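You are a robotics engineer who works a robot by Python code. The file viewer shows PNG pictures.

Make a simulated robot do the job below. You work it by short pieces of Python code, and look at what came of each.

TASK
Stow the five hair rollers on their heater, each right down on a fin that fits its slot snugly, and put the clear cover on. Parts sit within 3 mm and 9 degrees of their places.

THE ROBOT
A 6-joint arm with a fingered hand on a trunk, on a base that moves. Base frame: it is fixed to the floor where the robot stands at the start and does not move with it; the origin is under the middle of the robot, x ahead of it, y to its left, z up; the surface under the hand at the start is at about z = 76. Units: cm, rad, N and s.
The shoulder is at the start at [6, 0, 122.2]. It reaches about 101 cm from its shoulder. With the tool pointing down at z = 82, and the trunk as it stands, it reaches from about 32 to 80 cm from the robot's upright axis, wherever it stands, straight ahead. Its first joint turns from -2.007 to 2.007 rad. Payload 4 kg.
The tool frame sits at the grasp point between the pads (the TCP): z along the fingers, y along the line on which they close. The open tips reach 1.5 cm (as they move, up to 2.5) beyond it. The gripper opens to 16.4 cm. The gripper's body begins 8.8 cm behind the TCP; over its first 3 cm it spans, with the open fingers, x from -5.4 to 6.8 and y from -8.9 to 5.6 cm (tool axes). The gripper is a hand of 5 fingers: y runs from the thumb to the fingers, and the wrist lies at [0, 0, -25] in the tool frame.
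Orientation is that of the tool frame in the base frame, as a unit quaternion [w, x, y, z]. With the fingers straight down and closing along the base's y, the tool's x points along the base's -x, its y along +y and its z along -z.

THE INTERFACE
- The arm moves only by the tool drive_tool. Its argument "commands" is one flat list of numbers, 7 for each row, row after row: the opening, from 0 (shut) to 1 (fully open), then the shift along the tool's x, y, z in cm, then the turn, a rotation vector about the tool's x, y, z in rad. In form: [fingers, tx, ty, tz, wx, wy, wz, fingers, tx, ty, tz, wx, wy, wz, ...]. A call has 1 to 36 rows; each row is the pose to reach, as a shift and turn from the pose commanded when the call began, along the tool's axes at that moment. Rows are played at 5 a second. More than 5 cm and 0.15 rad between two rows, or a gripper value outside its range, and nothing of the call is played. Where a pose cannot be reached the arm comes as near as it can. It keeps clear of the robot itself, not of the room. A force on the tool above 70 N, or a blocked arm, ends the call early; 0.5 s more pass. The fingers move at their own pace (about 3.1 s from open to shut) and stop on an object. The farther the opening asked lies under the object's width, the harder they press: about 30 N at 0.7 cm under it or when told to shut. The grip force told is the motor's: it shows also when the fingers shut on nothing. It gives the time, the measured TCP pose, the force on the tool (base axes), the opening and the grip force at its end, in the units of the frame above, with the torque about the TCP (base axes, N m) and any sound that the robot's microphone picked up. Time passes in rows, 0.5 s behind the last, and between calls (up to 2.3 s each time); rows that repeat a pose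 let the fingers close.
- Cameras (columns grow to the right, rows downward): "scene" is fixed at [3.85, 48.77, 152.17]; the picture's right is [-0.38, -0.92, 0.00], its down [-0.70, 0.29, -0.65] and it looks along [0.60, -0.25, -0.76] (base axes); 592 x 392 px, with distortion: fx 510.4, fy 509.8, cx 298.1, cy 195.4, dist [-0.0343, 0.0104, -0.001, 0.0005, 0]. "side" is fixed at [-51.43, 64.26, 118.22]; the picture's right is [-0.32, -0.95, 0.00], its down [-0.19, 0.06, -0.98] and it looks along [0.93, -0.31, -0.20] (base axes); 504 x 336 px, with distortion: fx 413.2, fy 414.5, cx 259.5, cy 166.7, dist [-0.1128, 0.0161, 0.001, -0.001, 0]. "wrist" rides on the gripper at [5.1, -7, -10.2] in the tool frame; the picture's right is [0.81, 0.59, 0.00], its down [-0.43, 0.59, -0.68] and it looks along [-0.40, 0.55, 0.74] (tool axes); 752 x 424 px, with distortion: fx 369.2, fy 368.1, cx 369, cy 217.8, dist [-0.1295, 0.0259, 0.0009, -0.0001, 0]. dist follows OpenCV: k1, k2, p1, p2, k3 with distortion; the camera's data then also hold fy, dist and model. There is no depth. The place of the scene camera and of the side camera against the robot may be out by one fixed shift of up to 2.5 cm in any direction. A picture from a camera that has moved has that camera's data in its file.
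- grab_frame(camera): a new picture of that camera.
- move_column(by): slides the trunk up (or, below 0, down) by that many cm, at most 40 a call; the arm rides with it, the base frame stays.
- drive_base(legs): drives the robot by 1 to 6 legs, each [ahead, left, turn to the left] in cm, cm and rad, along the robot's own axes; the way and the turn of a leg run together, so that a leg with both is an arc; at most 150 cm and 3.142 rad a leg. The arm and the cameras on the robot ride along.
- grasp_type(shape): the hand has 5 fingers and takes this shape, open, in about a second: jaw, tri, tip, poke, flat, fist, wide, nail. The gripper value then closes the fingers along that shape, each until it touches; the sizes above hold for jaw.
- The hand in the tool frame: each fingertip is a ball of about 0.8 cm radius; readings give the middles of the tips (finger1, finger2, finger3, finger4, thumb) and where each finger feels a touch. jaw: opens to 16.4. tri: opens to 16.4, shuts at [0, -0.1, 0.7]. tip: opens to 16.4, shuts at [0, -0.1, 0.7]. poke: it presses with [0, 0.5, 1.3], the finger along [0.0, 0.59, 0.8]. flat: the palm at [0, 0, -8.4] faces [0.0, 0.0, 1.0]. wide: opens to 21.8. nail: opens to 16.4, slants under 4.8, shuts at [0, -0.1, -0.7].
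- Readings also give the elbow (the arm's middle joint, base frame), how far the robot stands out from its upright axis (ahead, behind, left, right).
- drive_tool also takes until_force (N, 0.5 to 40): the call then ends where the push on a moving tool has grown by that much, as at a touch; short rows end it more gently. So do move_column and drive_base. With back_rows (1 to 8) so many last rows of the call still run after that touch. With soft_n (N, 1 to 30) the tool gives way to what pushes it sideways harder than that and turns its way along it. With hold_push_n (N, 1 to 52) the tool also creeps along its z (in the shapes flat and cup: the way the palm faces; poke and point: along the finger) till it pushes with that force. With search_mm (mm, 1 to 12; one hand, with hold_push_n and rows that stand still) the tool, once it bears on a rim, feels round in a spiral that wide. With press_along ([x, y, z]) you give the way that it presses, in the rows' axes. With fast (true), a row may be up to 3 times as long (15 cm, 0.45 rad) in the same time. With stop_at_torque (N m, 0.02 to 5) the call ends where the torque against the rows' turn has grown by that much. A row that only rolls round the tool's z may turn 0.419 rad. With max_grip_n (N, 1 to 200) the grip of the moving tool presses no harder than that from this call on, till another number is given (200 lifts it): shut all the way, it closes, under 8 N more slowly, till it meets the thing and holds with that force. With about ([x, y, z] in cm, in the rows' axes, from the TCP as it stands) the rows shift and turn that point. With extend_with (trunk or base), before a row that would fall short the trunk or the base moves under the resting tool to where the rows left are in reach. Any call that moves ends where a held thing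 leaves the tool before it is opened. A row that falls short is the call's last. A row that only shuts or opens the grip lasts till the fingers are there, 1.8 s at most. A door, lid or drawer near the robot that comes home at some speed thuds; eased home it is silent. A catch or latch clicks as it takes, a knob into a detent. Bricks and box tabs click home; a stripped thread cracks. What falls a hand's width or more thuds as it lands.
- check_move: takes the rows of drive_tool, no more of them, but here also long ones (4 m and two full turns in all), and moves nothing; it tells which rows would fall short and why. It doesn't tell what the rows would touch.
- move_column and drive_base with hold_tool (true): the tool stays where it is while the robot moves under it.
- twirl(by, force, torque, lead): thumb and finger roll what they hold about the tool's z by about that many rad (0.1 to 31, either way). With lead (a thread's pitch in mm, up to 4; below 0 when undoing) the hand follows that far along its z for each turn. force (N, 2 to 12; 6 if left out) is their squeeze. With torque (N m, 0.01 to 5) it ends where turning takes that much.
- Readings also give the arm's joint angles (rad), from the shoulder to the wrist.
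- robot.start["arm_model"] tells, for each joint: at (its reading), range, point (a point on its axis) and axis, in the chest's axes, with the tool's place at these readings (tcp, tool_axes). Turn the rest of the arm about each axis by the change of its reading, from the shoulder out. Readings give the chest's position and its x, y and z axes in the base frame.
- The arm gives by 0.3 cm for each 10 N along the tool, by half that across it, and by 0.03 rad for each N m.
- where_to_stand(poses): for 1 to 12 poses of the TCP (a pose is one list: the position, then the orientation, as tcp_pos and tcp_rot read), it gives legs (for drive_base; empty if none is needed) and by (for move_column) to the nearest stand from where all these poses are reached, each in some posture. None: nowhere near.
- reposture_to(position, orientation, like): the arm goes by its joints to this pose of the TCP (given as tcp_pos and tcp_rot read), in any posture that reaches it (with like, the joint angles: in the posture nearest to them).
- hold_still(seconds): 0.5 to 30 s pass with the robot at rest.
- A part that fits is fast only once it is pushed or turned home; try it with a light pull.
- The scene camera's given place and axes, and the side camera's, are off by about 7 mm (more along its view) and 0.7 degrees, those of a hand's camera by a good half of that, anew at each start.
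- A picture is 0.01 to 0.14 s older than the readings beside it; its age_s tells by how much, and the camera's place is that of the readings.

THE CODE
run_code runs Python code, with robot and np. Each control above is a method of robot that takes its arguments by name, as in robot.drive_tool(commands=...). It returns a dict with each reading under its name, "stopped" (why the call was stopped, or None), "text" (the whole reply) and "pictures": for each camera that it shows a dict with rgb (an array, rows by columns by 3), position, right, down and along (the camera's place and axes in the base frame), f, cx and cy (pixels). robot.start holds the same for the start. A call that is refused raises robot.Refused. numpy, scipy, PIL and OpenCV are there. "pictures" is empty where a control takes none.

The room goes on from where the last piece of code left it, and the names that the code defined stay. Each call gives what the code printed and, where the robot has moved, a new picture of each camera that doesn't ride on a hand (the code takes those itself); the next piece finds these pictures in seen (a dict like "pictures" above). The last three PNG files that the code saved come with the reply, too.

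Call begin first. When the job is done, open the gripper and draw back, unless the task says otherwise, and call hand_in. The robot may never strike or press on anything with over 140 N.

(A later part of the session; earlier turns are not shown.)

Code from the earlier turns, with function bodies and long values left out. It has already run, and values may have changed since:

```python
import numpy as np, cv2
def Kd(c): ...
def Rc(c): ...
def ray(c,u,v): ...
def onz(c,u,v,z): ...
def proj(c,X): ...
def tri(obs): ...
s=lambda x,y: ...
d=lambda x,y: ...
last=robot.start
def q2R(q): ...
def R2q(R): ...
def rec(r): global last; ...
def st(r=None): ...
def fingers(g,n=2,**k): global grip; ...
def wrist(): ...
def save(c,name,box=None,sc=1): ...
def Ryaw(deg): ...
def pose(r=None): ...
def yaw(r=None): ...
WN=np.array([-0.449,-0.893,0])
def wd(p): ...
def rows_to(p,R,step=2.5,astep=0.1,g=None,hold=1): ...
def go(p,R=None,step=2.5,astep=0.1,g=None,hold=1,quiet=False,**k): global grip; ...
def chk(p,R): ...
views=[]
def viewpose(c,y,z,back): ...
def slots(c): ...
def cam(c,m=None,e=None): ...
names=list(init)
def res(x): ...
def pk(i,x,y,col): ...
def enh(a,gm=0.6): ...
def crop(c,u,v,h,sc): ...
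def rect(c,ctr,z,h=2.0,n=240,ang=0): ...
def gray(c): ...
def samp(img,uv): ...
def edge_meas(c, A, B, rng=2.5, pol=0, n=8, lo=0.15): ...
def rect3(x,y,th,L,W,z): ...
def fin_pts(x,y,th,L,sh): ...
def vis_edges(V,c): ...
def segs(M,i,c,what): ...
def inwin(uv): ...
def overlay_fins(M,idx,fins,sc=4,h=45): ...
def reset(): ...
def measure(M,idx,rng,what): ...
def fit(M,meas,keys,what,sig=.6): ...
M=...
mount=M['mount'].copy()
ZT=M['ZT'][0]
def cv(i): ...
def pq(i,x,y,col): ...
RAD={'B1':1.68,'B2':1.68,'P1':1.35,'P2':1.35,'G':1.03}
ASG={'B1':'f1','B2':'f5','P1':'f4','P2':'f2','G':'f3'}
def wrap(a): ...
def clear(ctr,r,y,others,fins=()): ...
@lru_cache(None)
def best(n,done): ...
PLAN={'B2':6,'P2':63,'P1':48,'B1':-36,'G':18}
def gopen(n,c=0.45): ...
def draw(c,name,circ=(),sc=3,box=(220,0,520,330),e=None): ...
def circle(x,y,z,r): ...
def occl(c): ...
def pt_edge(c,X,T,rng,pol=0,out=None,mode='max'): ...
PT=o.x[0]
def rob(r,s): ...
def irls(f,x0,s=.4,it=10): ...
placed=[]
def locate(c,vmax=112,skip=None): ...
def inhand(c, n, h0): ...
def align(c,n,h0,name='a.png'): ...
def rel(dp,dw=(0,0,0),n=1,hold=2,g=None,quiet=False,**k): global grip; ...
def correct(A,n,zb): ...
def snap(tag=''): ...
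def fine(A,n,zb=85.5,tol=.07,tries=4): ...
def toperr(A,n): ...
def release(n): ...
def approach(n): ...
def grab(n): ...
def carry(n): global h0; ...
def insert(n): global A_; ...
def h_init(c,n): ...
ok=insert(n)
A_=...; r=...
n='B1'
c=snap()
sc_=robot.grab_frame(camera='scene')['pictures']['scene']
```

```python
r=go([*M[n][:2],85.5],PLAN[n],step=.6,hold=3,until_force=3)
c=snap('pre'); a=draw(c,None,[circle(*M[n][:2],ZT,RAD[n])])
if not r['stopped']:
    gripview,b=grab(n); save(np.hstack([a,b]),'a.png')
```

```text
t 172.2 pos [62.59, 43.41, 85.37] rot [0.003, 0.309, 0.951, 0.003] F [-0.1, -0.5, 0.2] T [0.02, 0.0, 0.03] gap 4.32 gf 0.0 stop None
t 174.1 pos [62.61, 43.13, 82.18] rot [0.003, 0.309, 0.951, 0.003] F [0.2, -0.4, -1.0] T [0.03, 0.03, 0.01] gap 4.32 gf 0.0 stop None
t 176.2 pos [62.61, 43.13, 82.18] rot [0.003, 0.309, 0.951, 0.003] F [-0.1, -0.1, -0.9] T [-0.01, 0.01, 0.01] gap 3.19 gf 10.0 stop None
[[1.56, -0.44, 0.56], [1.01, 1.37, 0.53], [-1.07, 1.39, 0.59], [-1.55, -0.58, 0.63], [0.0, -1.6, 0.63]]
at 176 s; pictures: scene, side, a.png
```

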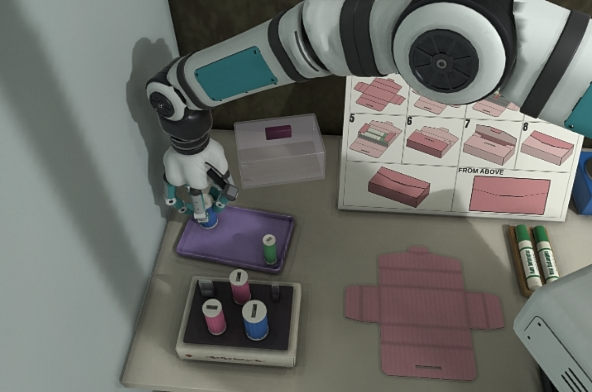

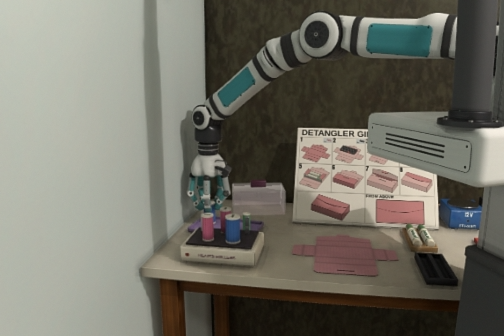

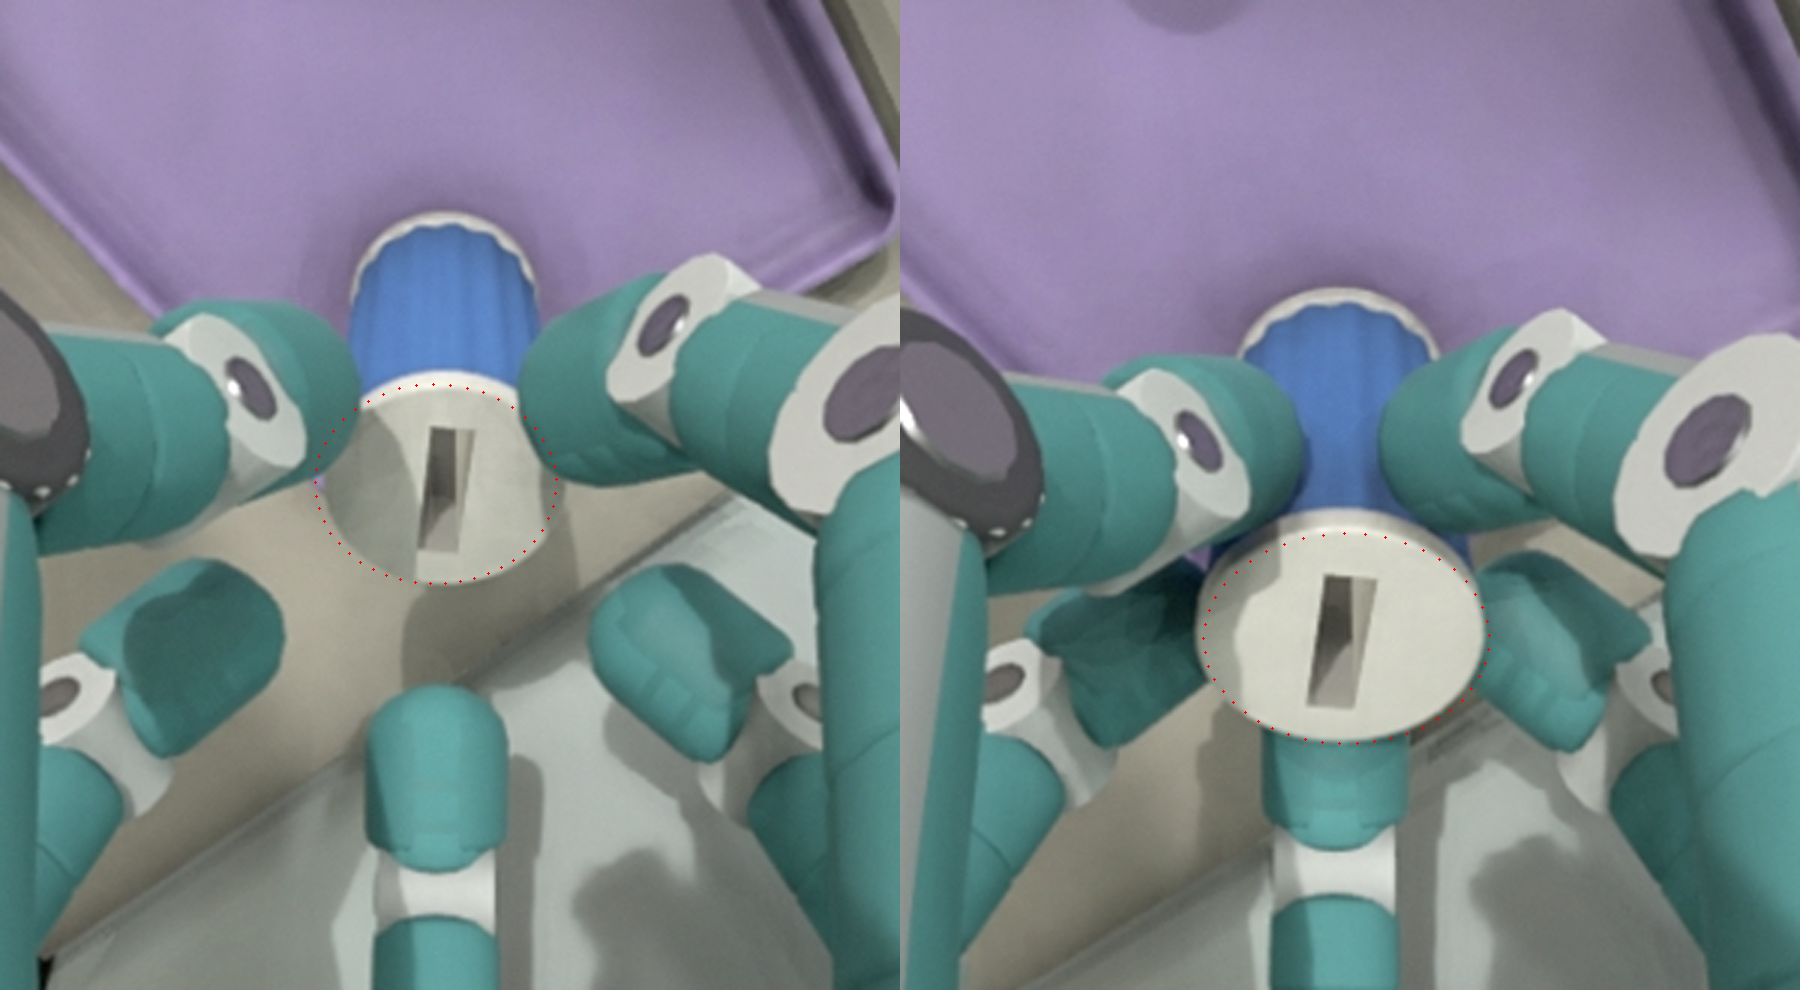

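```python
h0=h_init(gripview,n); f=ASG[n]; yp=PLAN[n]+wrap(np.degrees(M[f][2]-M[n][2])); print(h0,yp)
rel([0,0,2.5],n=5,hold=0,quiet=True)
go(np.r_[M[n][:2],95.5]+WN*3.5,PLAN[n],step=1.5,hold=0,quiet=True)
go([*M[f][:2],95.5],yp,step=2,hold=1,quiet=True)
go([*M[f][:2],92.3],yp,step=1,hold=3,until_force=4)
A_=align(snap('hover'),n,h0)
if np.linalg.norm(A_['err'])<.5 and abs(A_['dy'])<6:
    correct(A_,n,85.75); A_=align(snap(),n,A_['h']); A_=fine(A_,n)
```

```text
[ 0.03   0.08  -0.461  0.005  0.005  2.299] 14.562353520716556
t 183.7 pos [45.58, 47.69, 92.46] rot [0.001, -0.128, 0.992, 0.0] F [0.4, 0.7, -0.1] T [-0.02, -0.01, -0.03] gap 3.1 gf 9.7 stop None
in hand [ 0.032 -0.027 -0.515  0.014  0.011  2.333] 78 0.1 [0.018 0.024 0.025 0.003 0.003 0.013]
cam err [ 0.101 -0.058 -0.026  0.     0.001 -0.   ] 54 0.13
bottom [45.397 47.407 86.811] fin-bottom [0.113 0.146] axis [-0.004 -0.016 -1.   ] dyaw 1.68
t 185.0 pos [45.42, 47.6, 91.23] rot [0.005, -0.143, 0.99, 0.009] F [-0.4, 0.5, -0.4] T [-0.01, 0.01, -0.03] gap 3.11 gf 9.8 stop None
in hand [ 0.055 -0.053 -0.532  0.009  0.009  2.316] 73 0.11 [0.017 0.022 0.024 0.003 0.003 0.013]
cam err [-0.017 -0.     0.016  0.001  0.002 -0.001] 51 0.12
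bottom [45.483 47.587 85.707] fin-bottom [ 0.026 -0.034] axis [-0.     0.008 -1.   ] dyaw -1.03
at 185 s; pictures: scene, side, a.png
```

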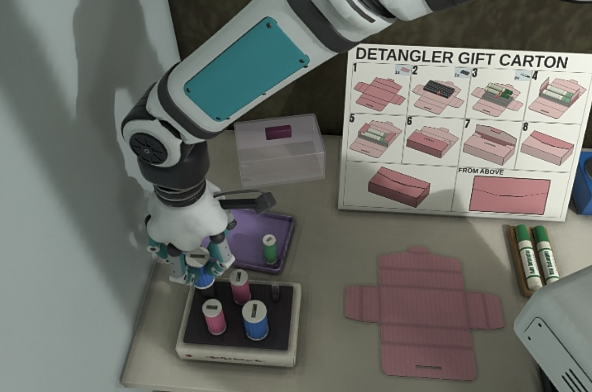

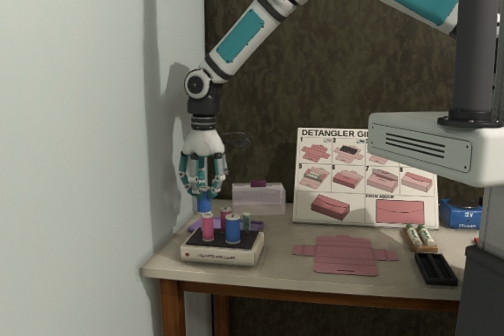

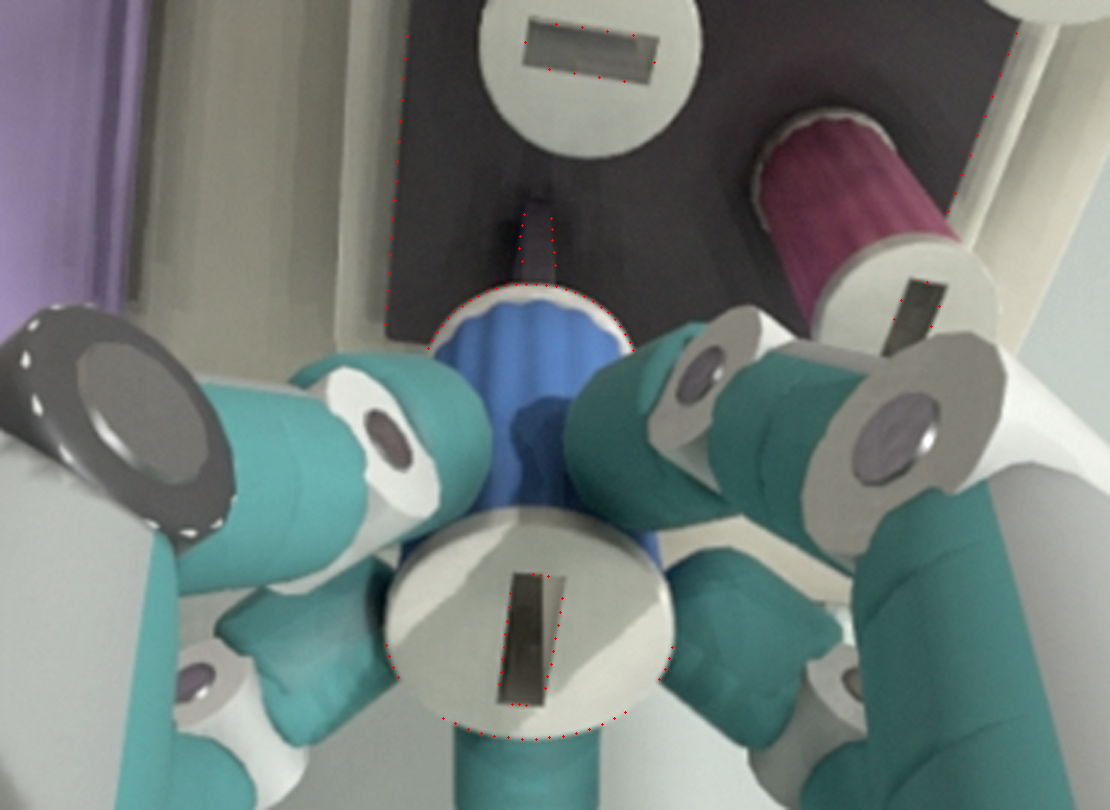

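```python
rel([0,0,-.2],[0,0,np.radians(A_['dy']*.8)],hold=3,quiet=True); A_=align(snap(),n,A_['h']); A_=fine(A_,n)
def insert(n):
    global A_
    r=rel([0,0,84.1-A_['B'][2]],n=8,hold=3,until_force=4); A_=align(snap(),n,A_['h']); print('top',toperr(A_,n),r.get('mean force'))
    if r['stopped'] or np.linalg.norm(toperr(A_,n))>.4: return False
    for k in range(4):
        F=np.array(r.get('mean force') or r['ft_force'])[:2]
        dz=max(-1.5,80.35-A_['B'][2])
        r=rel([*np.clip(F*.035+toperr(A_,n)*.2,-.15,.15),dz],n=7,hold=3,until_force=4); A_=align(snap(),n,A_['h']); print('top',toperr(A_,n),r.get('mean force'))
        if A_['B'][2]<80.9: break
    if A_['B'][2]>81: return False
    r=rel([0,0,0],n=1,hold=6,hold_push_n=5); print(r.get('mean force'),r.get('touch')); A_=align(snap(),n,A_['h'])
    return A_['B'][2]<80.9
ok=insert(n); print(ok)
```

```text
in hand [ 0.059 -0.058 -0.538  0.009  0.008  2.318] 75 0.1 [0.017 0.022 0.024 0.003 0.003 0.013]
cam err [ 0.006 -0.115 -0.02   0.     0.001  0.   ] 49 0.11
bottom [45.459 47.527 85.536] fin-bottom [0.05  0.026] axis [-0.     0.006 -1.   ] dyaw -0.07
t 188.5 pos [45.53, 47.74, 89.76] rot [0.003, -0.135, 0.991, 0.008] F [-0.1, -1.3, 0.4] T [-0.05, 0.02, 0.0] gap 3.11 gf 10.2 stop None
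in hand [ 0.04  -0.058 -0.542  0.021  0.019  2.326] 73 0.13 [0.017 0.022 0.024 0.003 0.003 0.013]
cam err [ 0.059  0.124 -0.014  0.    -0.     0.   ] 39 0.09
bottom [45.424 47.474 84.177] fin-bottom [0.085 0.079] axis [-0.007 -0.011 -1.   ] dyaw 0.33
top [0.042 0.013] [-0.43, -1.27, -0.28]
t 190.7 pos [45.47, 47.8, 88.29] rot [0.003, -0.135, 0.991, 0.008] F [-0.7, 0.0, -0.4] T [-0.04, 0.05, 0.03] gap 3.1 gf 9.8 stop None
in hand [ 0.058 -0.078 -0.539  0.015  0.013  2.318] 72 0.12 [0.017 0.022 0.024 0.003 0.003 0.013]
cam err [ 0.01   0.009  0.025  0.     0.001 -0.   ] 32 0.11
bottom [45.452 47.489 82.665] fin-bottom [0.058 0.064] axis [-0.004 -0.002 -1.   ] dyaw -0.04
top [0.035 0.053] [-0.28, -0.59, -0.49]
t 192.9 pos [45.53, 47.72, 86.69] rot [0.003, -0.135, 0.991, 0.008] F [-0.9, -0.5, -0.3] T [-0.02, 0.03, -0.02] gap 3.07 gf 9.9 stop None
in hand [ 0.068 -0.091 -0.532  0.015  0.011  2.32 ] 61 0.13 [0.019 0.025 0.026 0.004 0.004 0.013]
cam err [-0.018 -0.101 -0.022  0.    -0.001 -0.   ] 27 0.09
bottom [45.442 47.492 81.108] fin-bottom [0.068 0.061] axis [ 0.002 -0.003 -1.   ] dyaw 0.01
top [0.077 0.043] [0.24, -1.23, -0.38]
t 194.6 pos [45.47, 47.65, 86.27] rot [0.004, -0.136, 0.991, 0.008] F [1.2, -2.0, 2.0] T [-0.07, -0.01, 0.01] gap 3.11 gf 10.1 stop stopped in row 6: the force on the tool changed by as much as was asked; the commanded pose now lies on the row's line, as far along as the tool got
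in hand [ 0.044 -0.095 -0.55   0.015  0.012  2.333] 61 0.13 [0.021 0.026 0.027 0.004 0.004 0.012]
cam err [-0.098  0.075  0.018  0.     0.001 -0.   ] 26 0.21
bottom [45.428 47.503 80.796] fin-bottom [0.081 0.05 ] axis [-0.002 -0.004 -1.   ] dyaw 0.82
top [0.068 0.028] None
t 196.3 pos [45.47, 47.66, 86.23] rot [0.005, -0.135, 0.991, 0.007] F [0.7, -2.1, 5.6] T [-0.06, -0.02, -0.06] gap 3.13 gf 9.7 stop None
[1.34, -2.52, 4.02] [[1.63, -0.52, 0.59], [0.96, 1.3, 0.62], [-1.07, 1.3, 0.56], [-1.61, -0.61, 0.52], [-0.02, -1.7, 0.63]]
in hand [ 0.037 -0.091 -0.579  0.017  0.012  2.331] 61 0.13 [0.019 0.025 0.026 0.004 0.004 0.012]
cam err [-0.09   0.077  0.021  0.     0.001 -0.   ] 26 0.18
bottom [45.438 47.509 80.785] fin-bottom [0.071 0.044] axis [-0.002 -0.004 -1.   ] dyaw 0.77
True
at 196 s; pictures: scene, side, a.png
```

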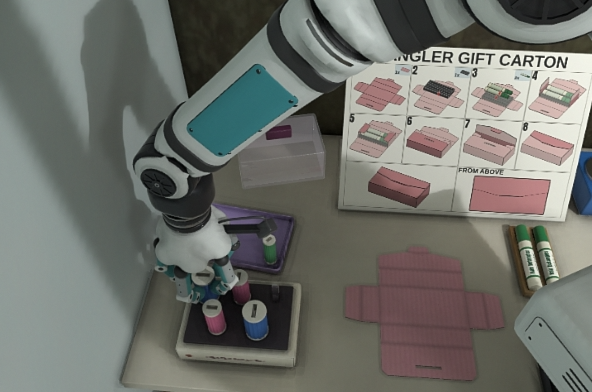

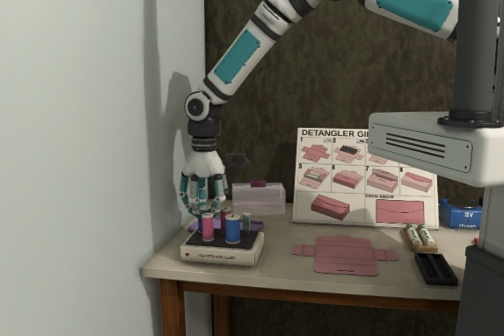

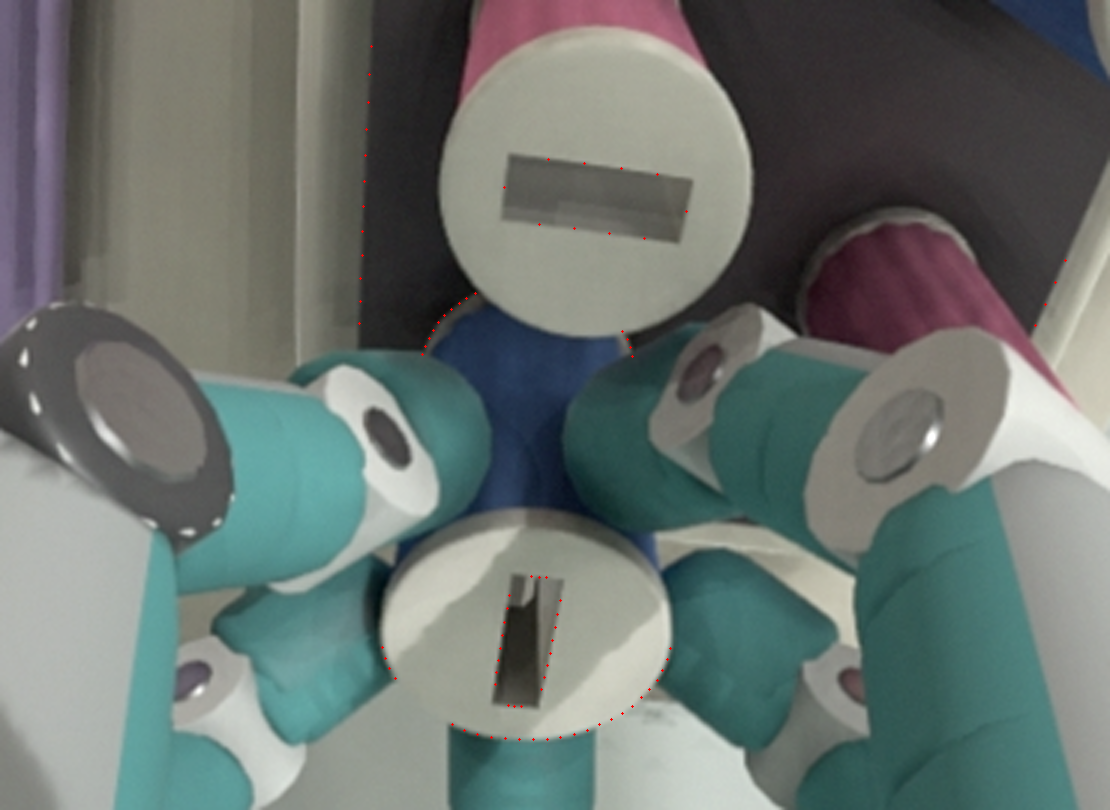

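```python
release(n); placed.append(n); M[n+'_top']=np.r_[M[ASG[n]][:3],86.8]
c=snap(); draw(c,'b.png',[circle(*M[ASG[k]][:2],86.8,RAD[k]) for k in placed],box=(190,0,560,270))
if not last['stopped']:
    n='G'
    a=approach(n); gripview,b=grab(n); save(np.hstack([a,b]),'a.png'); print(last['fingertips'])
```

```text
t 198.9 pos [45.39, 47.75, 86.3] rot [0.005, -0.136, 0.991, 0.008] F [-0.1, 0.5, -0.5] T [-0.03, 0.0, -0.01] gap 4.06 gf 0.1 stop None
t 200.7 pos [45.33, 47.59, 89.6] rot [0.005, -0.136, 0.991, 0.008] F [-0.2, -0.5, -0.3] T [0.0, 0.01, 0.01] gap 4.06 gf 0.1 stop None
t 201.9 pos [45.38, 47.92, 93.62] rot [0.005, -0.136, 0.991, 0.008] F [-1.0, -0.5, -0.4] T [0.01, 0.01, 0.03] gap 4.06 gf 0.0 stop None
t 205.4 pos [50.31, 35.63, 85.3] rot [-0.002, -0.156, 0.988, 0.0] F [1.1, -0.6, -1.0] T [0.01, 0.01, -0.03] gap 2.92 gf 0.0 stop None
[-0.087  0.128]
t 207.2 pos [50.8, 35.39, 82.36] rot [-0.002, -0.156, 0.988, 0.0] F [0.4, -0.4, -0.1] T [-0.01, -0.01, 0.0] gap 2.92 gf 0.0 stop None
t 209.4 pos [50.66, 35.49, 82.31] rot [-0.002, -0.156, 0.988, 0.0] F [0.4, -0.8, -1.0] T [-0.04, -0.04, 0.0] gap 1.7 gf 9.7 stop None
[[1.05, -0.31, 0.6], [0.67, 0.9, 0.57], [-0.58, 0.85, 0.59], [-1.02, -0.31, 0.58], [0.01, -0.94, 0.64]]
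[[1.56, -0.41, 0.72], [0.9, 1.27, 0.63], [-0.92, 1.25, 0.69], [-1.49, -0.5, 0.53], [-0.07, -1.54, 0.54]]
at 209 s; pictures: scene, side, b.png, a.png
```

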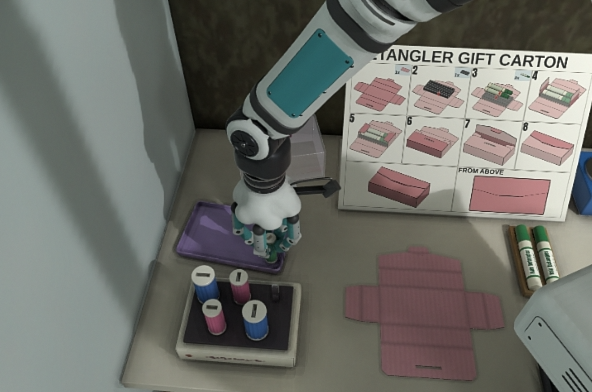

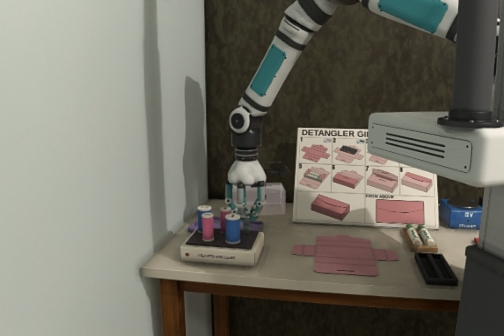

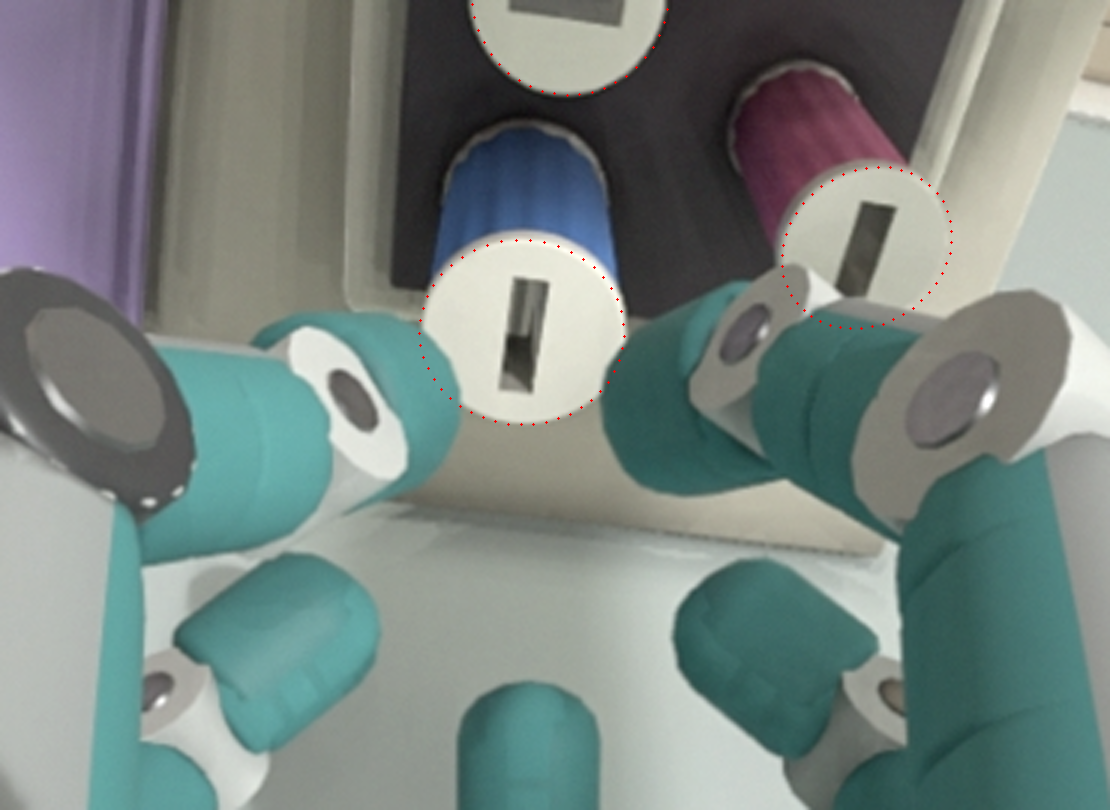

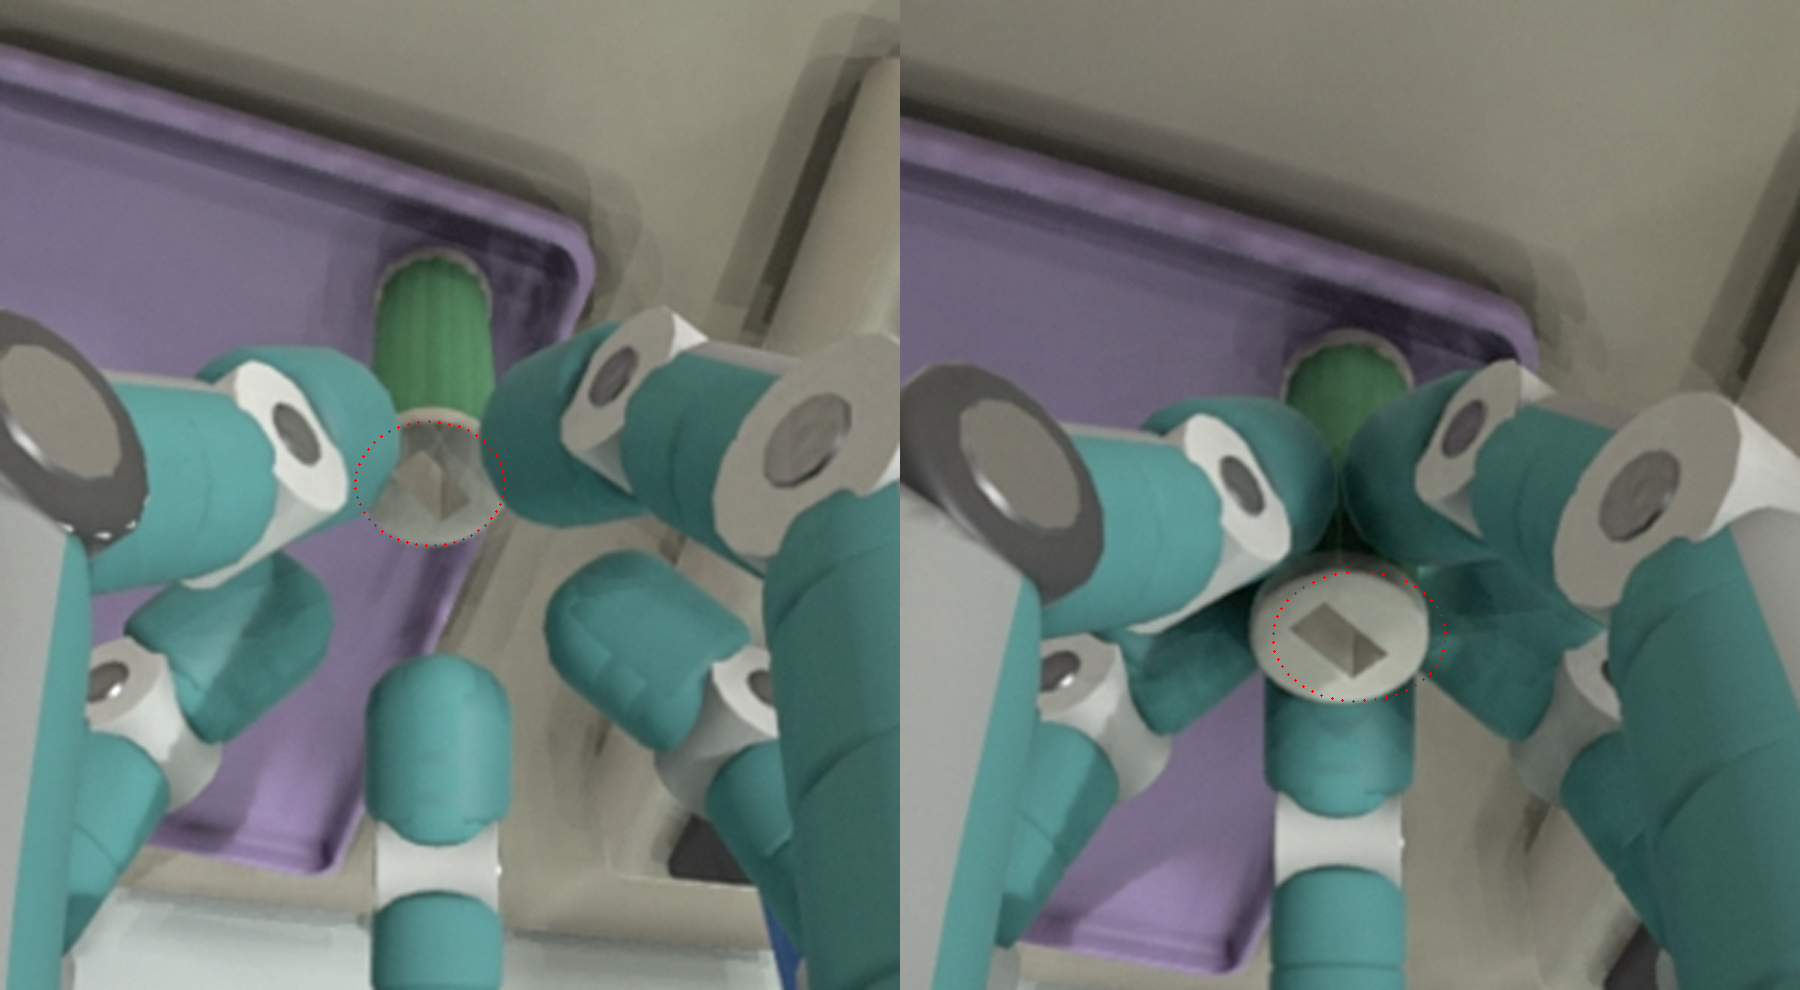

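```python
A_=carry(n)
if np.linalg.norm(A_['err'])<.5 and abs(A_['dy'])<6:
    correct(A_,n,85.75); A_=align(snap(),n,A_['h']); A_=fine(A_,n)
```

```text
t 216.9 pos [40.77, 38.25, 92.36] rot [-0.002, 0.275, 0.962, 0.001] F [-0.5, -0.1, 0.2] T [0.01, -0.02, 0.01] gap 1.68 gf 9.6 stop None
in hand [-0.044  0.07  -0.364  0.     0.028  1.439] 82 0.13 [0.02  0.029 0.033 0.003 0.003 0.033]
cam err [ 0.073 -0.073 -0.015  0.001 -0.002  0.002] 78 0.13
bottom [40.71  38.331 86.663] fin-bottom [-0.101 -0.152] axis [-0.025  0.018 -1.   ] dyaw -3.38
t 218.2 pos [40.4, 38.31, 91.53] rot [0.013, 0.302, 0.953, -0.004] F [-0.1, -0.3, -0.4] T [0.03, -0.01, 0.02] gap 1.68 gf 10.0 stop None
in hand [-0.022  0.037 -0.401 -0.003  0.026  1.436] 82 0.16 [0.019 0.028 0.032 0.003 0.003 0.032]
cam err [ 0.02  -0.093 -0.035 -0.    -0.002  0.001] 66 0.08
bottom [40.583 38.224 85.947] fin-bottom [ 0.026 -0.044] axis [ 0.006  0.002 -1.   ] dyaw -0.25
in hand [-0.015  0.005 -0.42  -0.009  0.026  1.442] 82 0.13 [0.019 0.027 0.032 0.003 0.002 0.03 ]
cam err [-0.027 -0.069 -0.02  -0.    -0.001  0.001] 61 0.08
bottom [40.645 38.214 85.494] fin-bottom [-0.036 -0.034] axis [ 0.009  0.008 -1.   ] dyaw 0.09
at 219 s; pictures: scene, side, a.png
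```

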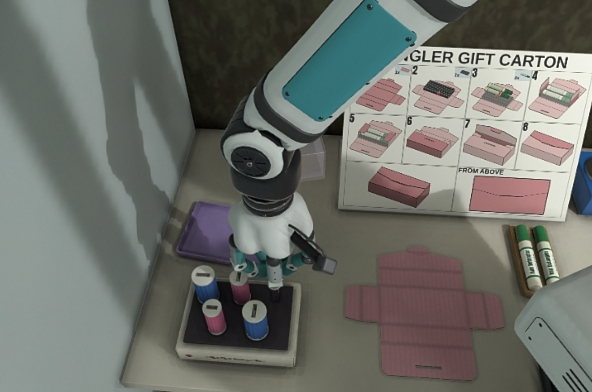

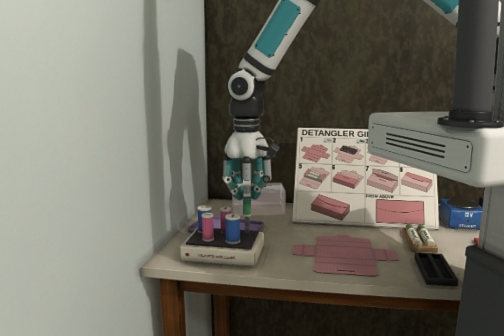

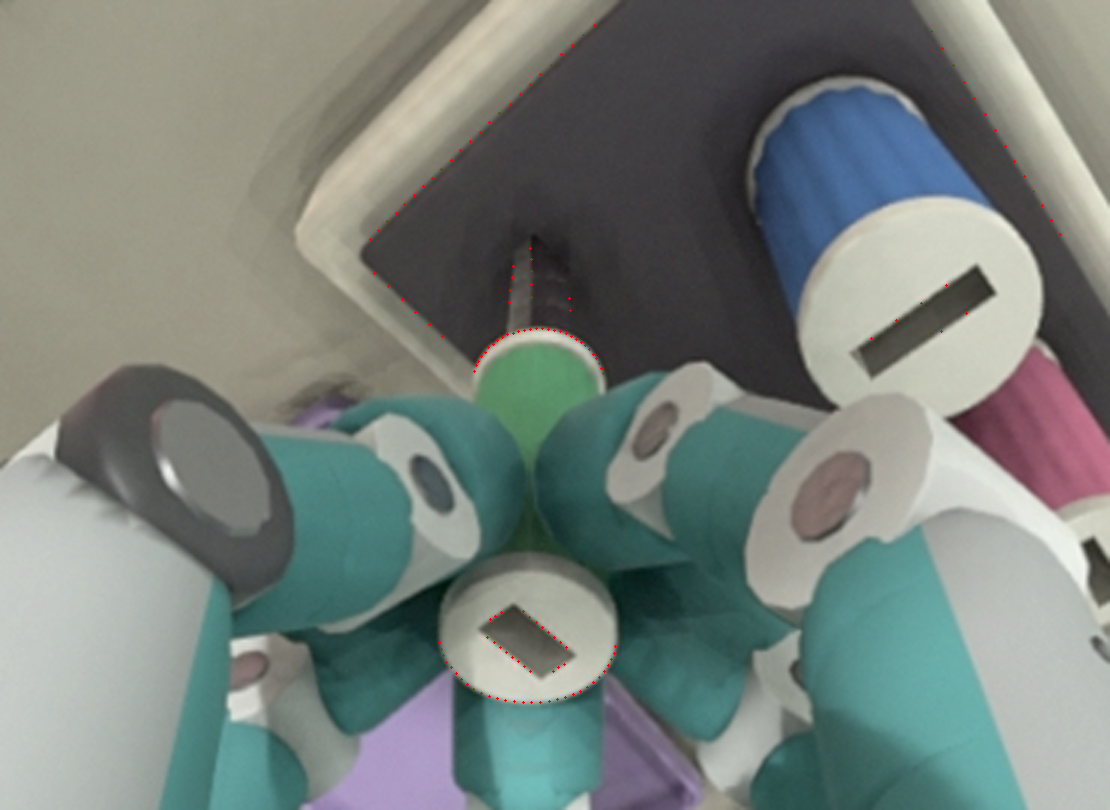

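```python
ok=insert(n); print(ok)
```

```text
t 221.6 pos [40.62, 38.14, 89.75] rot [0.013, 0.302, 0.953, -0.004] F [0.3, -0.1, 0.0] T [0.02, 0.04, 0.02] gap 1.7 gf 9.4 stop None
in hand [-0.024 -0.002 -0.438 -0.005  0.038  1.446] 82 0.08 [0.019 0.027 0.031 0.003 0.002 0.029]
cam err [ 0.01  -0.07  -0.012 -0.    -0.    -0.   ] 44 0.04
bottom [40.572 38.146 84.16 ] fin-bottom [0.037 0.034] axis [-0.005  0.011 -1.   ] dyaw 0.5
top [0.007 0.098] [0.06, -0.06, -0.57]
t 223.8 pos [40.64, 38.21, 88.33] rot [0.013, 0.302, 0.953, -0.004] F [-1.0, -0.3, -0.7] T [-0.04, 0.0, 0.02] gap 1.71 gf 10.2 stop None
in hand [-0.009 -0.004 -0.447  0.006  0.033  1.432] 82 0.09 [0.019 0.027 0.031 0.003 0.002 0.028]
cam err [-0.024 -0.076 -0.006 -0.     0.    -0.   ] 38 0.05
bottom [40.587 38.175 82.687] fin-bottom [0.022 0.005] axis [-0.007 -0.    -1.   ] dyaw -0.39
top [-0.023  0.003] [-0.17, -0.05, 0.21]
t 226.0 pos [40.63, 38.16, 86.61] rot [0.013, 0.303, 0.953, -0.003] F [-0.6, -0.5, -0.4] T [-0.02, 0.03, 0.0] gap 1.7 gf 9.8 stop None
in hand [-0.011  0.008 -0.451  0.007  0.045  1.438] 82 0.07 [0.019 0.026 0.031 0.003 0.002 0.029]
cam err [ 0.016  0.002  0.     0.     0.    -0.001] 37 0.06
bottom [40.58  38.205 81.027] fin-bottom [ 0.029 -0.026] axis [-0.019  0.007 -1.   ] dyaw -0.07
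top [-0.084  0.014] [-1.25, -0.04, 0.14]
t 227.9 pos [40.46, 38.16, 86.27] rot [0.013, 0.303, 0.953, -0.003] F [0.3, 1.9, 1.8] T [0.01, -0.01, 0.03] gap 1.7 gf 9.2 stop stopped in row 7: the force on the tool changed by as much as was asked; the commanded pose now lies on the row's line, as far along as the tool got
in hand [-0.015  0.018 -0.454 -0.003  0.04   1.445] 82 0.08 [0.019 0.027 0.031 0.003 0.002 0.029]
cam err [-0.052 -0.099 -0.009 -0.     0.    -0.   ] 28 0.05
bottom [40.443 38.238 80.781] fin-bottom [ 0.166 -0.058] axis [-0.008  0.012 -1.   ] dyaw 0.27
top [0.116 0.015] None
t 229.4 pos [40.43, 38.18, 86.23] rot [0.014, 0.302, 0.953, -0.003] F [1.2, 2.1, 4.5] T [0.08, 0.01, -0.02] gap 1.69 gf 9.9 stop None
[1.35, 2.24, 4.11] [[0.91, -0.32, 0.61], [0.63, 0.93, 0.64], [-0.61, 0.9, 0.61], [-1.02, -0.33, 0.59], [0.08, -0.94, 0.65]]
in hand [-0.021  0.032 -0.475  0.001  0.036  1.447] 82 0.07 [0.019 0.027 0.031 0.003 0.002 0.029]
cam err [-0.051 -0.097 -0.009 -0.     0.    -0.   ] 28 0.07
bottom [40.442 38.232 80.764] fin-bottom [ 0.167 -0.053] axis [-0.006  0.007 -1.   ] dyaw 0.42
True
at 229 s; pictures: scene, side, a.png
```

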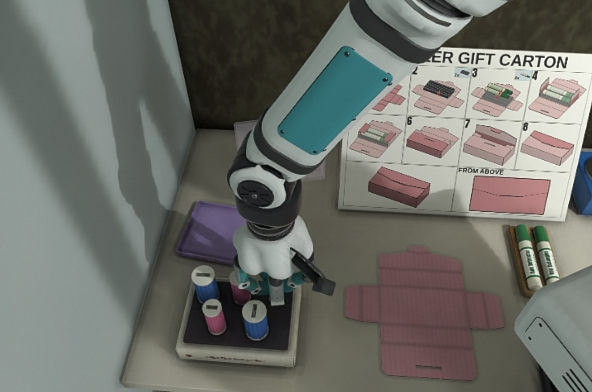

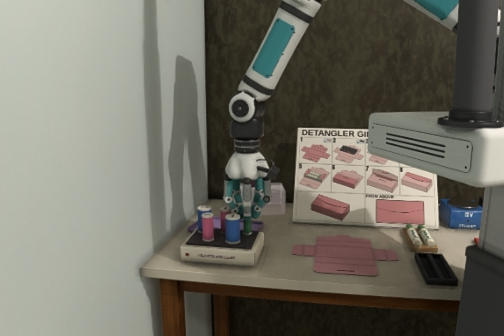

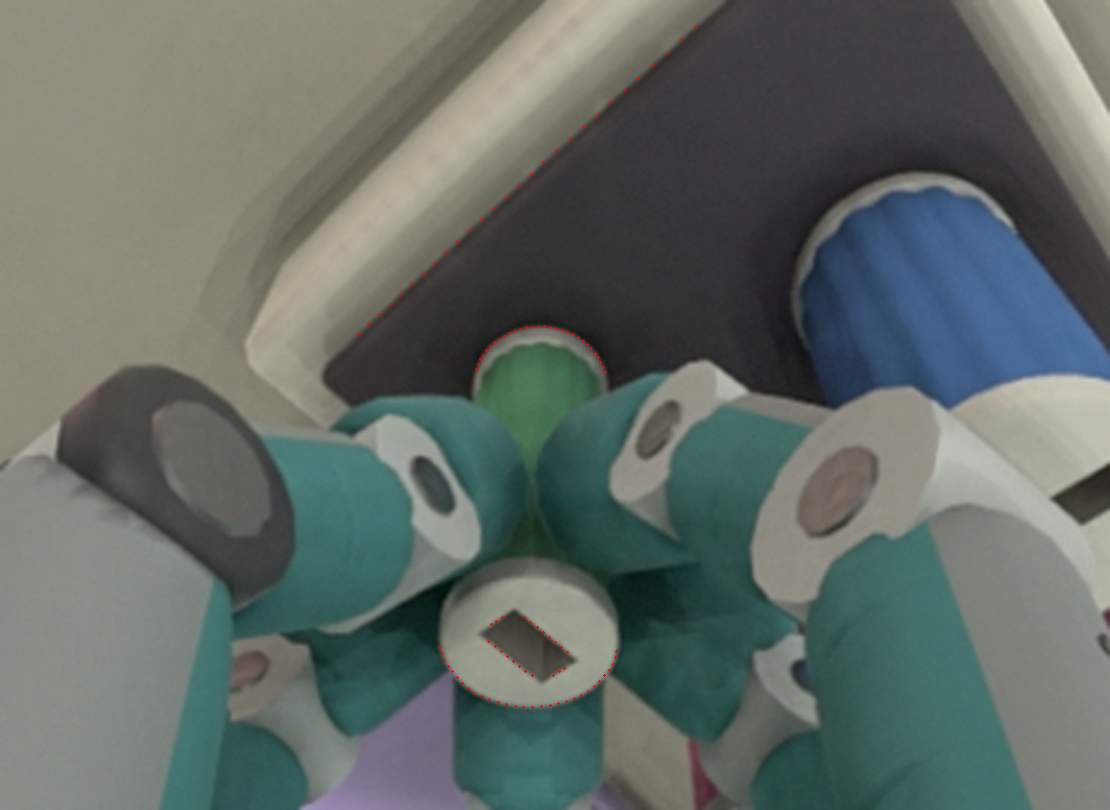

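```python
release(n); placed.append(n); M[n+'_top']=np.r_[M[ASG[n]][:3],86.8]
go(viewpose([41,43],-30,95,3.5),-30,quiet=True); fingers(1,6)
ims=[];VV=[]
for y in [-90,-30,30,90]:
    p=viewpose([41,43],y,94,3); print(y,round(wd(p),1))
    go(p,y,hold=3,quiet=True); c=snap('V%d'%y); VV.append(len(views)-1); ims.append(c['rgb'][:300, 176:576])
    if last['stopped']: break
save(np.vstack([np.hstack(ims[:2]),np.hstack(ims[2:])]),'a.png',sc=2)
```

```text
t 232.6 pos [40.51, 38.16, 86.23] rot [0.014, 0.302, 0.953, -0.004] F [-0.1, -0.4, 0.3] T [0.02, -0.01, 0.0] gap 2.76 gf 0.2 stop None
t 234.3 pos [40.48, 37.99, 89.77] rot [0.014, 0.302, 0.953, -0.004] F [-0.5, 0.0, -0.2] T [-0.03, -0.03, -0.02] gap 2.76 gf 0.0 stop None
t 235.4 pos [40.51, 38.06, 93.83] rot [0.014, 0.302, 0.953, -0.004] F [-1.2, -0.4, -0.1] T [-0.04, 0.01, -0.01] gap 2.76 gf 0.0 stop None
-90 17.5
-30 20.3
30 20.8
90 18.4
at 252 s; pictures: scene, side, a.png
```

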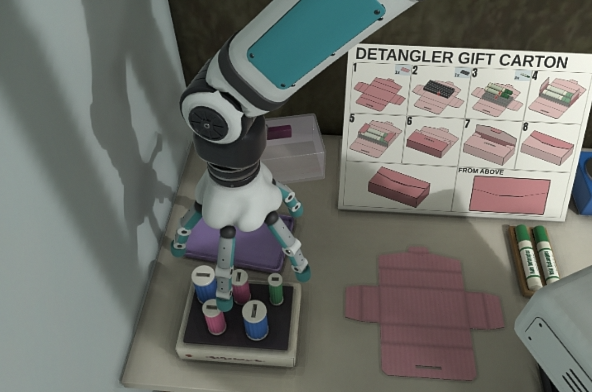

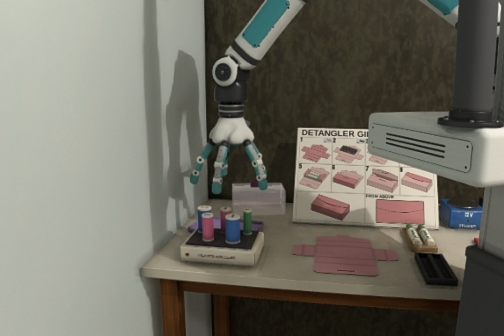

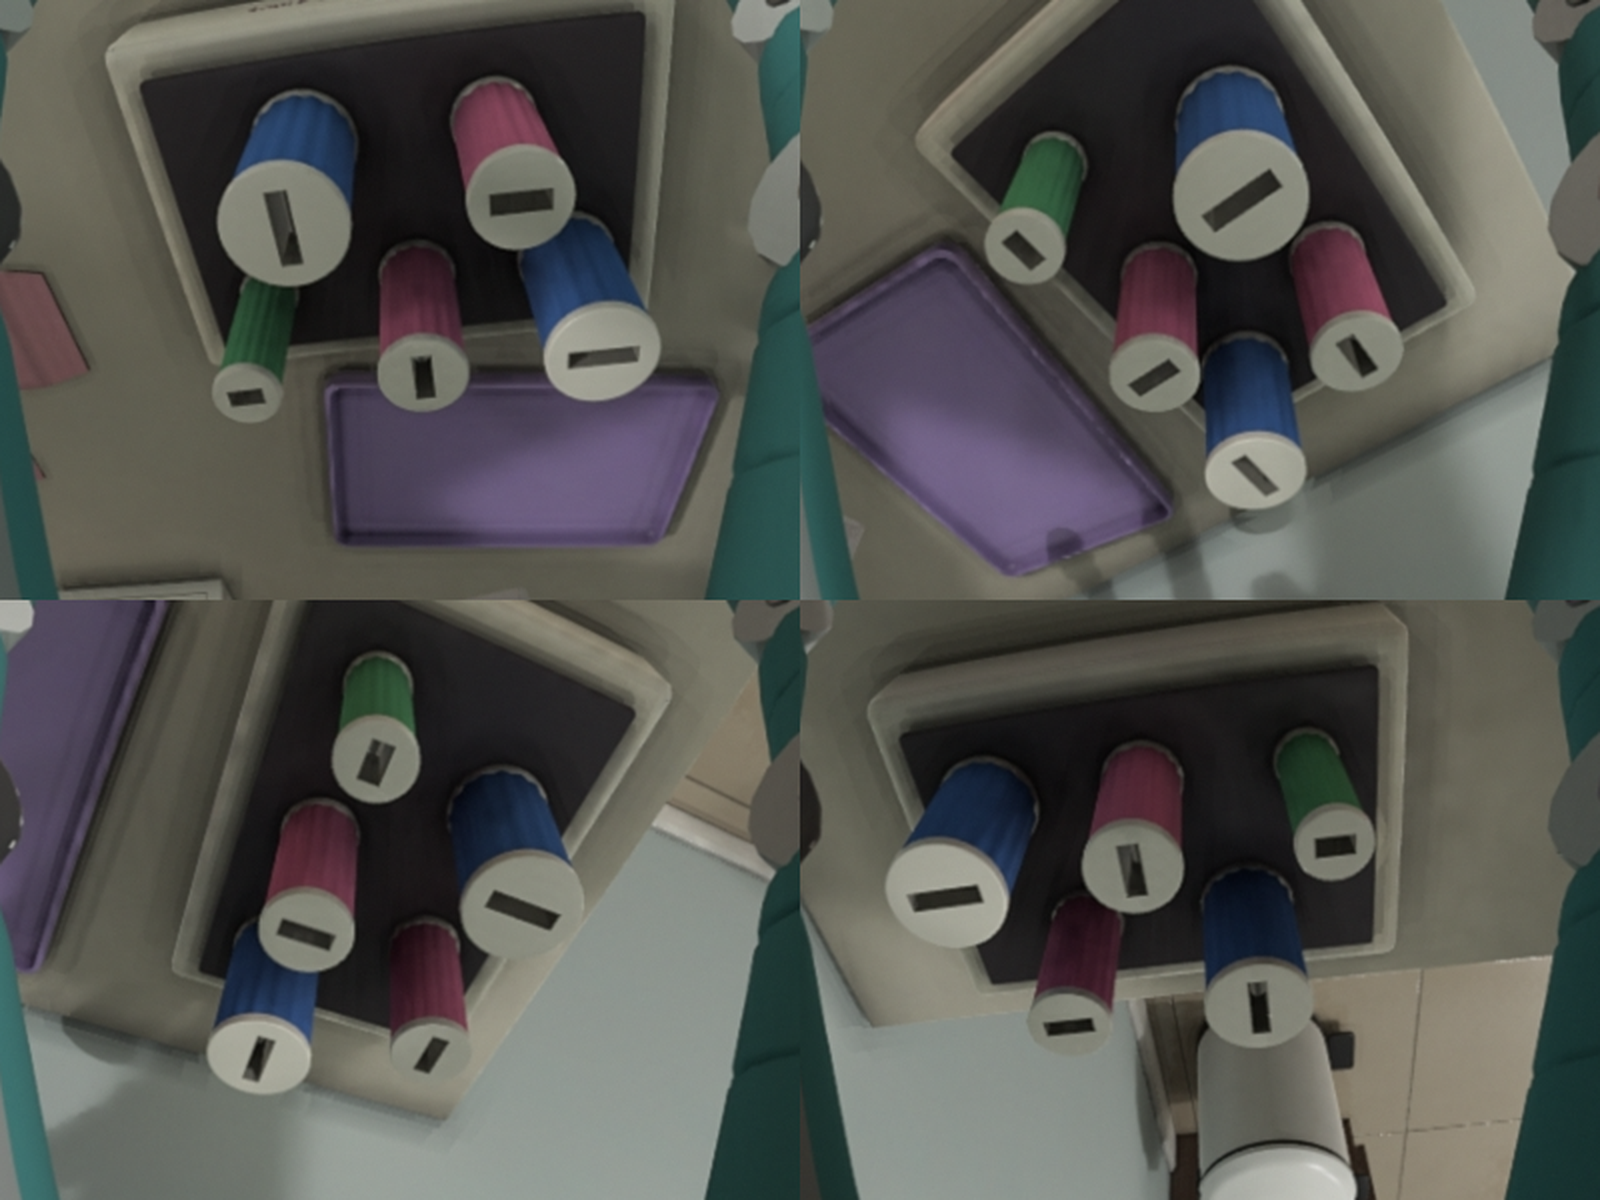

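```python
def bundle(vi,segf,x0,prior,rngs=(3,2,1.5),win=lambda uv:205<uv[0]<515 and 6<uv[1]<300,show=None):
    # segf(x,c)-> list of (key,A,B,pol,centre,npts); c=None gives all
    nx=len(x0); x=np.r_[x0,np.zeros(6*len(vi))]
    for rng in rngs:
        ms=[]
        for j,i in enumerate(vi):
            gray(views[i]); oc=occl(views[i]); c_=cam(views[i],mount,x[nx+6*j:nx+6*j+6]); L=[]
            for key,A,B,pol,ctr,m in segf(x[:nx],c_):
                for t in np.linspace(.15,.85,m) if m>1 else [.5]:
                    X=A+(B-A)*t; uv=proj(c_,X)[0]
                    if not win(uv) or oc[int(uv[1]),int(uv[0])]: continue
                    q=pt_edge(c_,X,(B-A)/np.linalg.norm(B-A),rng,pol,proj(c_,ctr)[0])
                    if q: L.append((key,t,*q))
            ms.append(L)
        def f(x):
            sg={k[0]:(k[1],k[2]) for k in segf(x[:nx],None)}; r=[]
            for j,i in enumerate(vi):
                if not ms[j]: continue
                X=np.array([sg[m[0]][0]*(1-m[1])+sg[m[0]][1]*m[1] for m in ms[j]])
                r.append(((proj(cam(views[i],mount,x[nx+6*j:nx+6*j+6]),X)-np.array([m[2] for m in ms[j]]))*np.array([m[3] for m in ms[j]])).sum(1)*np.array([min(1,m[4]/.06) for m in ms[j]]))
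            return np.concatenate(r),np.r_[(x[:nx]-x0)/prior,x[nx:]/np.tile([.07,.07,.04,.002,.002,.002],len(vi))]
        x,r,sd=irls(f,x,it=7)
    return x[:nx],sd[:nx],x[nx:].reshape(-1,6),np.median(abs(r)),ms
def seg_h(x,c_):
    L=[]; Vp=rect3(x[0],x[1],x[2],15.514,10.52,x[3])
    for k in range(4):
        A,B=Vp[k],Vp[(k+1)%4]
        near=None if c_ is None else np.cross(B-A,[0,0,1])@(c_['position']-A)>0
        for nr in (0,1):
            if near is None or near==nr: L.append((('p',k,nr),A-[0,0,PT*nr],B-[0,0,PT*nr],1,Vp.mean(0),20))
    for j,k in enumerate(names):
        Vs=rect3(*x[4+4*j:7+4*j],M[k][3],M['SW'][0],x[7+4*j])
        for e_ in range(4): L.append(((k,e_),Vs[e_],Vs[(e_+1)%4],1,Vs.mean(0),5 if e_%2==0 else 2))
    return L
x0=np.r_[M['plate'][:3],M['plate'][5],np.ravel([M[k+'_top'] for k in names])]
x,sd,E,md,_=bundle(VV,seg_h,x0,np.ones(len(x0)))
print(x[:4],np.degrees(x[2]),md); HP=x[:4].copy()
for j,k in enumerate(names): print(k,x[4+4*j:6+4*j]-M[ASG[k]][:2]-(x[:2]-M['plate'][:2]),np.degrees(x[6+4*j]-M[ASG[k]][2]).round(1),'top above plate',(x[7+4*j]-x[3]).round(2))
go([50,36,97],-40,quiet=True)
ims=[];CV=[]
for p,y in [([64,24.5+3,96],-45),([65,28,96],-85),([66,32,96],-125)]:
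    print(round(wd(p),1)); go(p,y,hold=3,quiet=True); c=snap('C%d'%y); CV.append(len(views)-1); ims.append(c['rgb'][:330, 156:596])
    if last['stopped']: break
for k,im in zip('abc',ims): save(enh(im,.9),k+'.png',sc=3)
```

```text
[40.756 44.12   1.089 80.544] 62.373673599042405 0.08384088215863508
B1 [-0.003  0.096] -0.5 top above plate 6.31
B2 [-0.038  0.069] 0.0 top above plate 6.3
P1 [0.025 0.06 ] -0.4 top above plate 6.31
P2 [0.049 0.05 ] -0.4 top above plate 6.3
G [ 0.012 -0.056] -0.1 top above plate 6.3
21.5
20.6
16.5
at 263 s; pictures: scene, side, a.png, b.png, c.png
```

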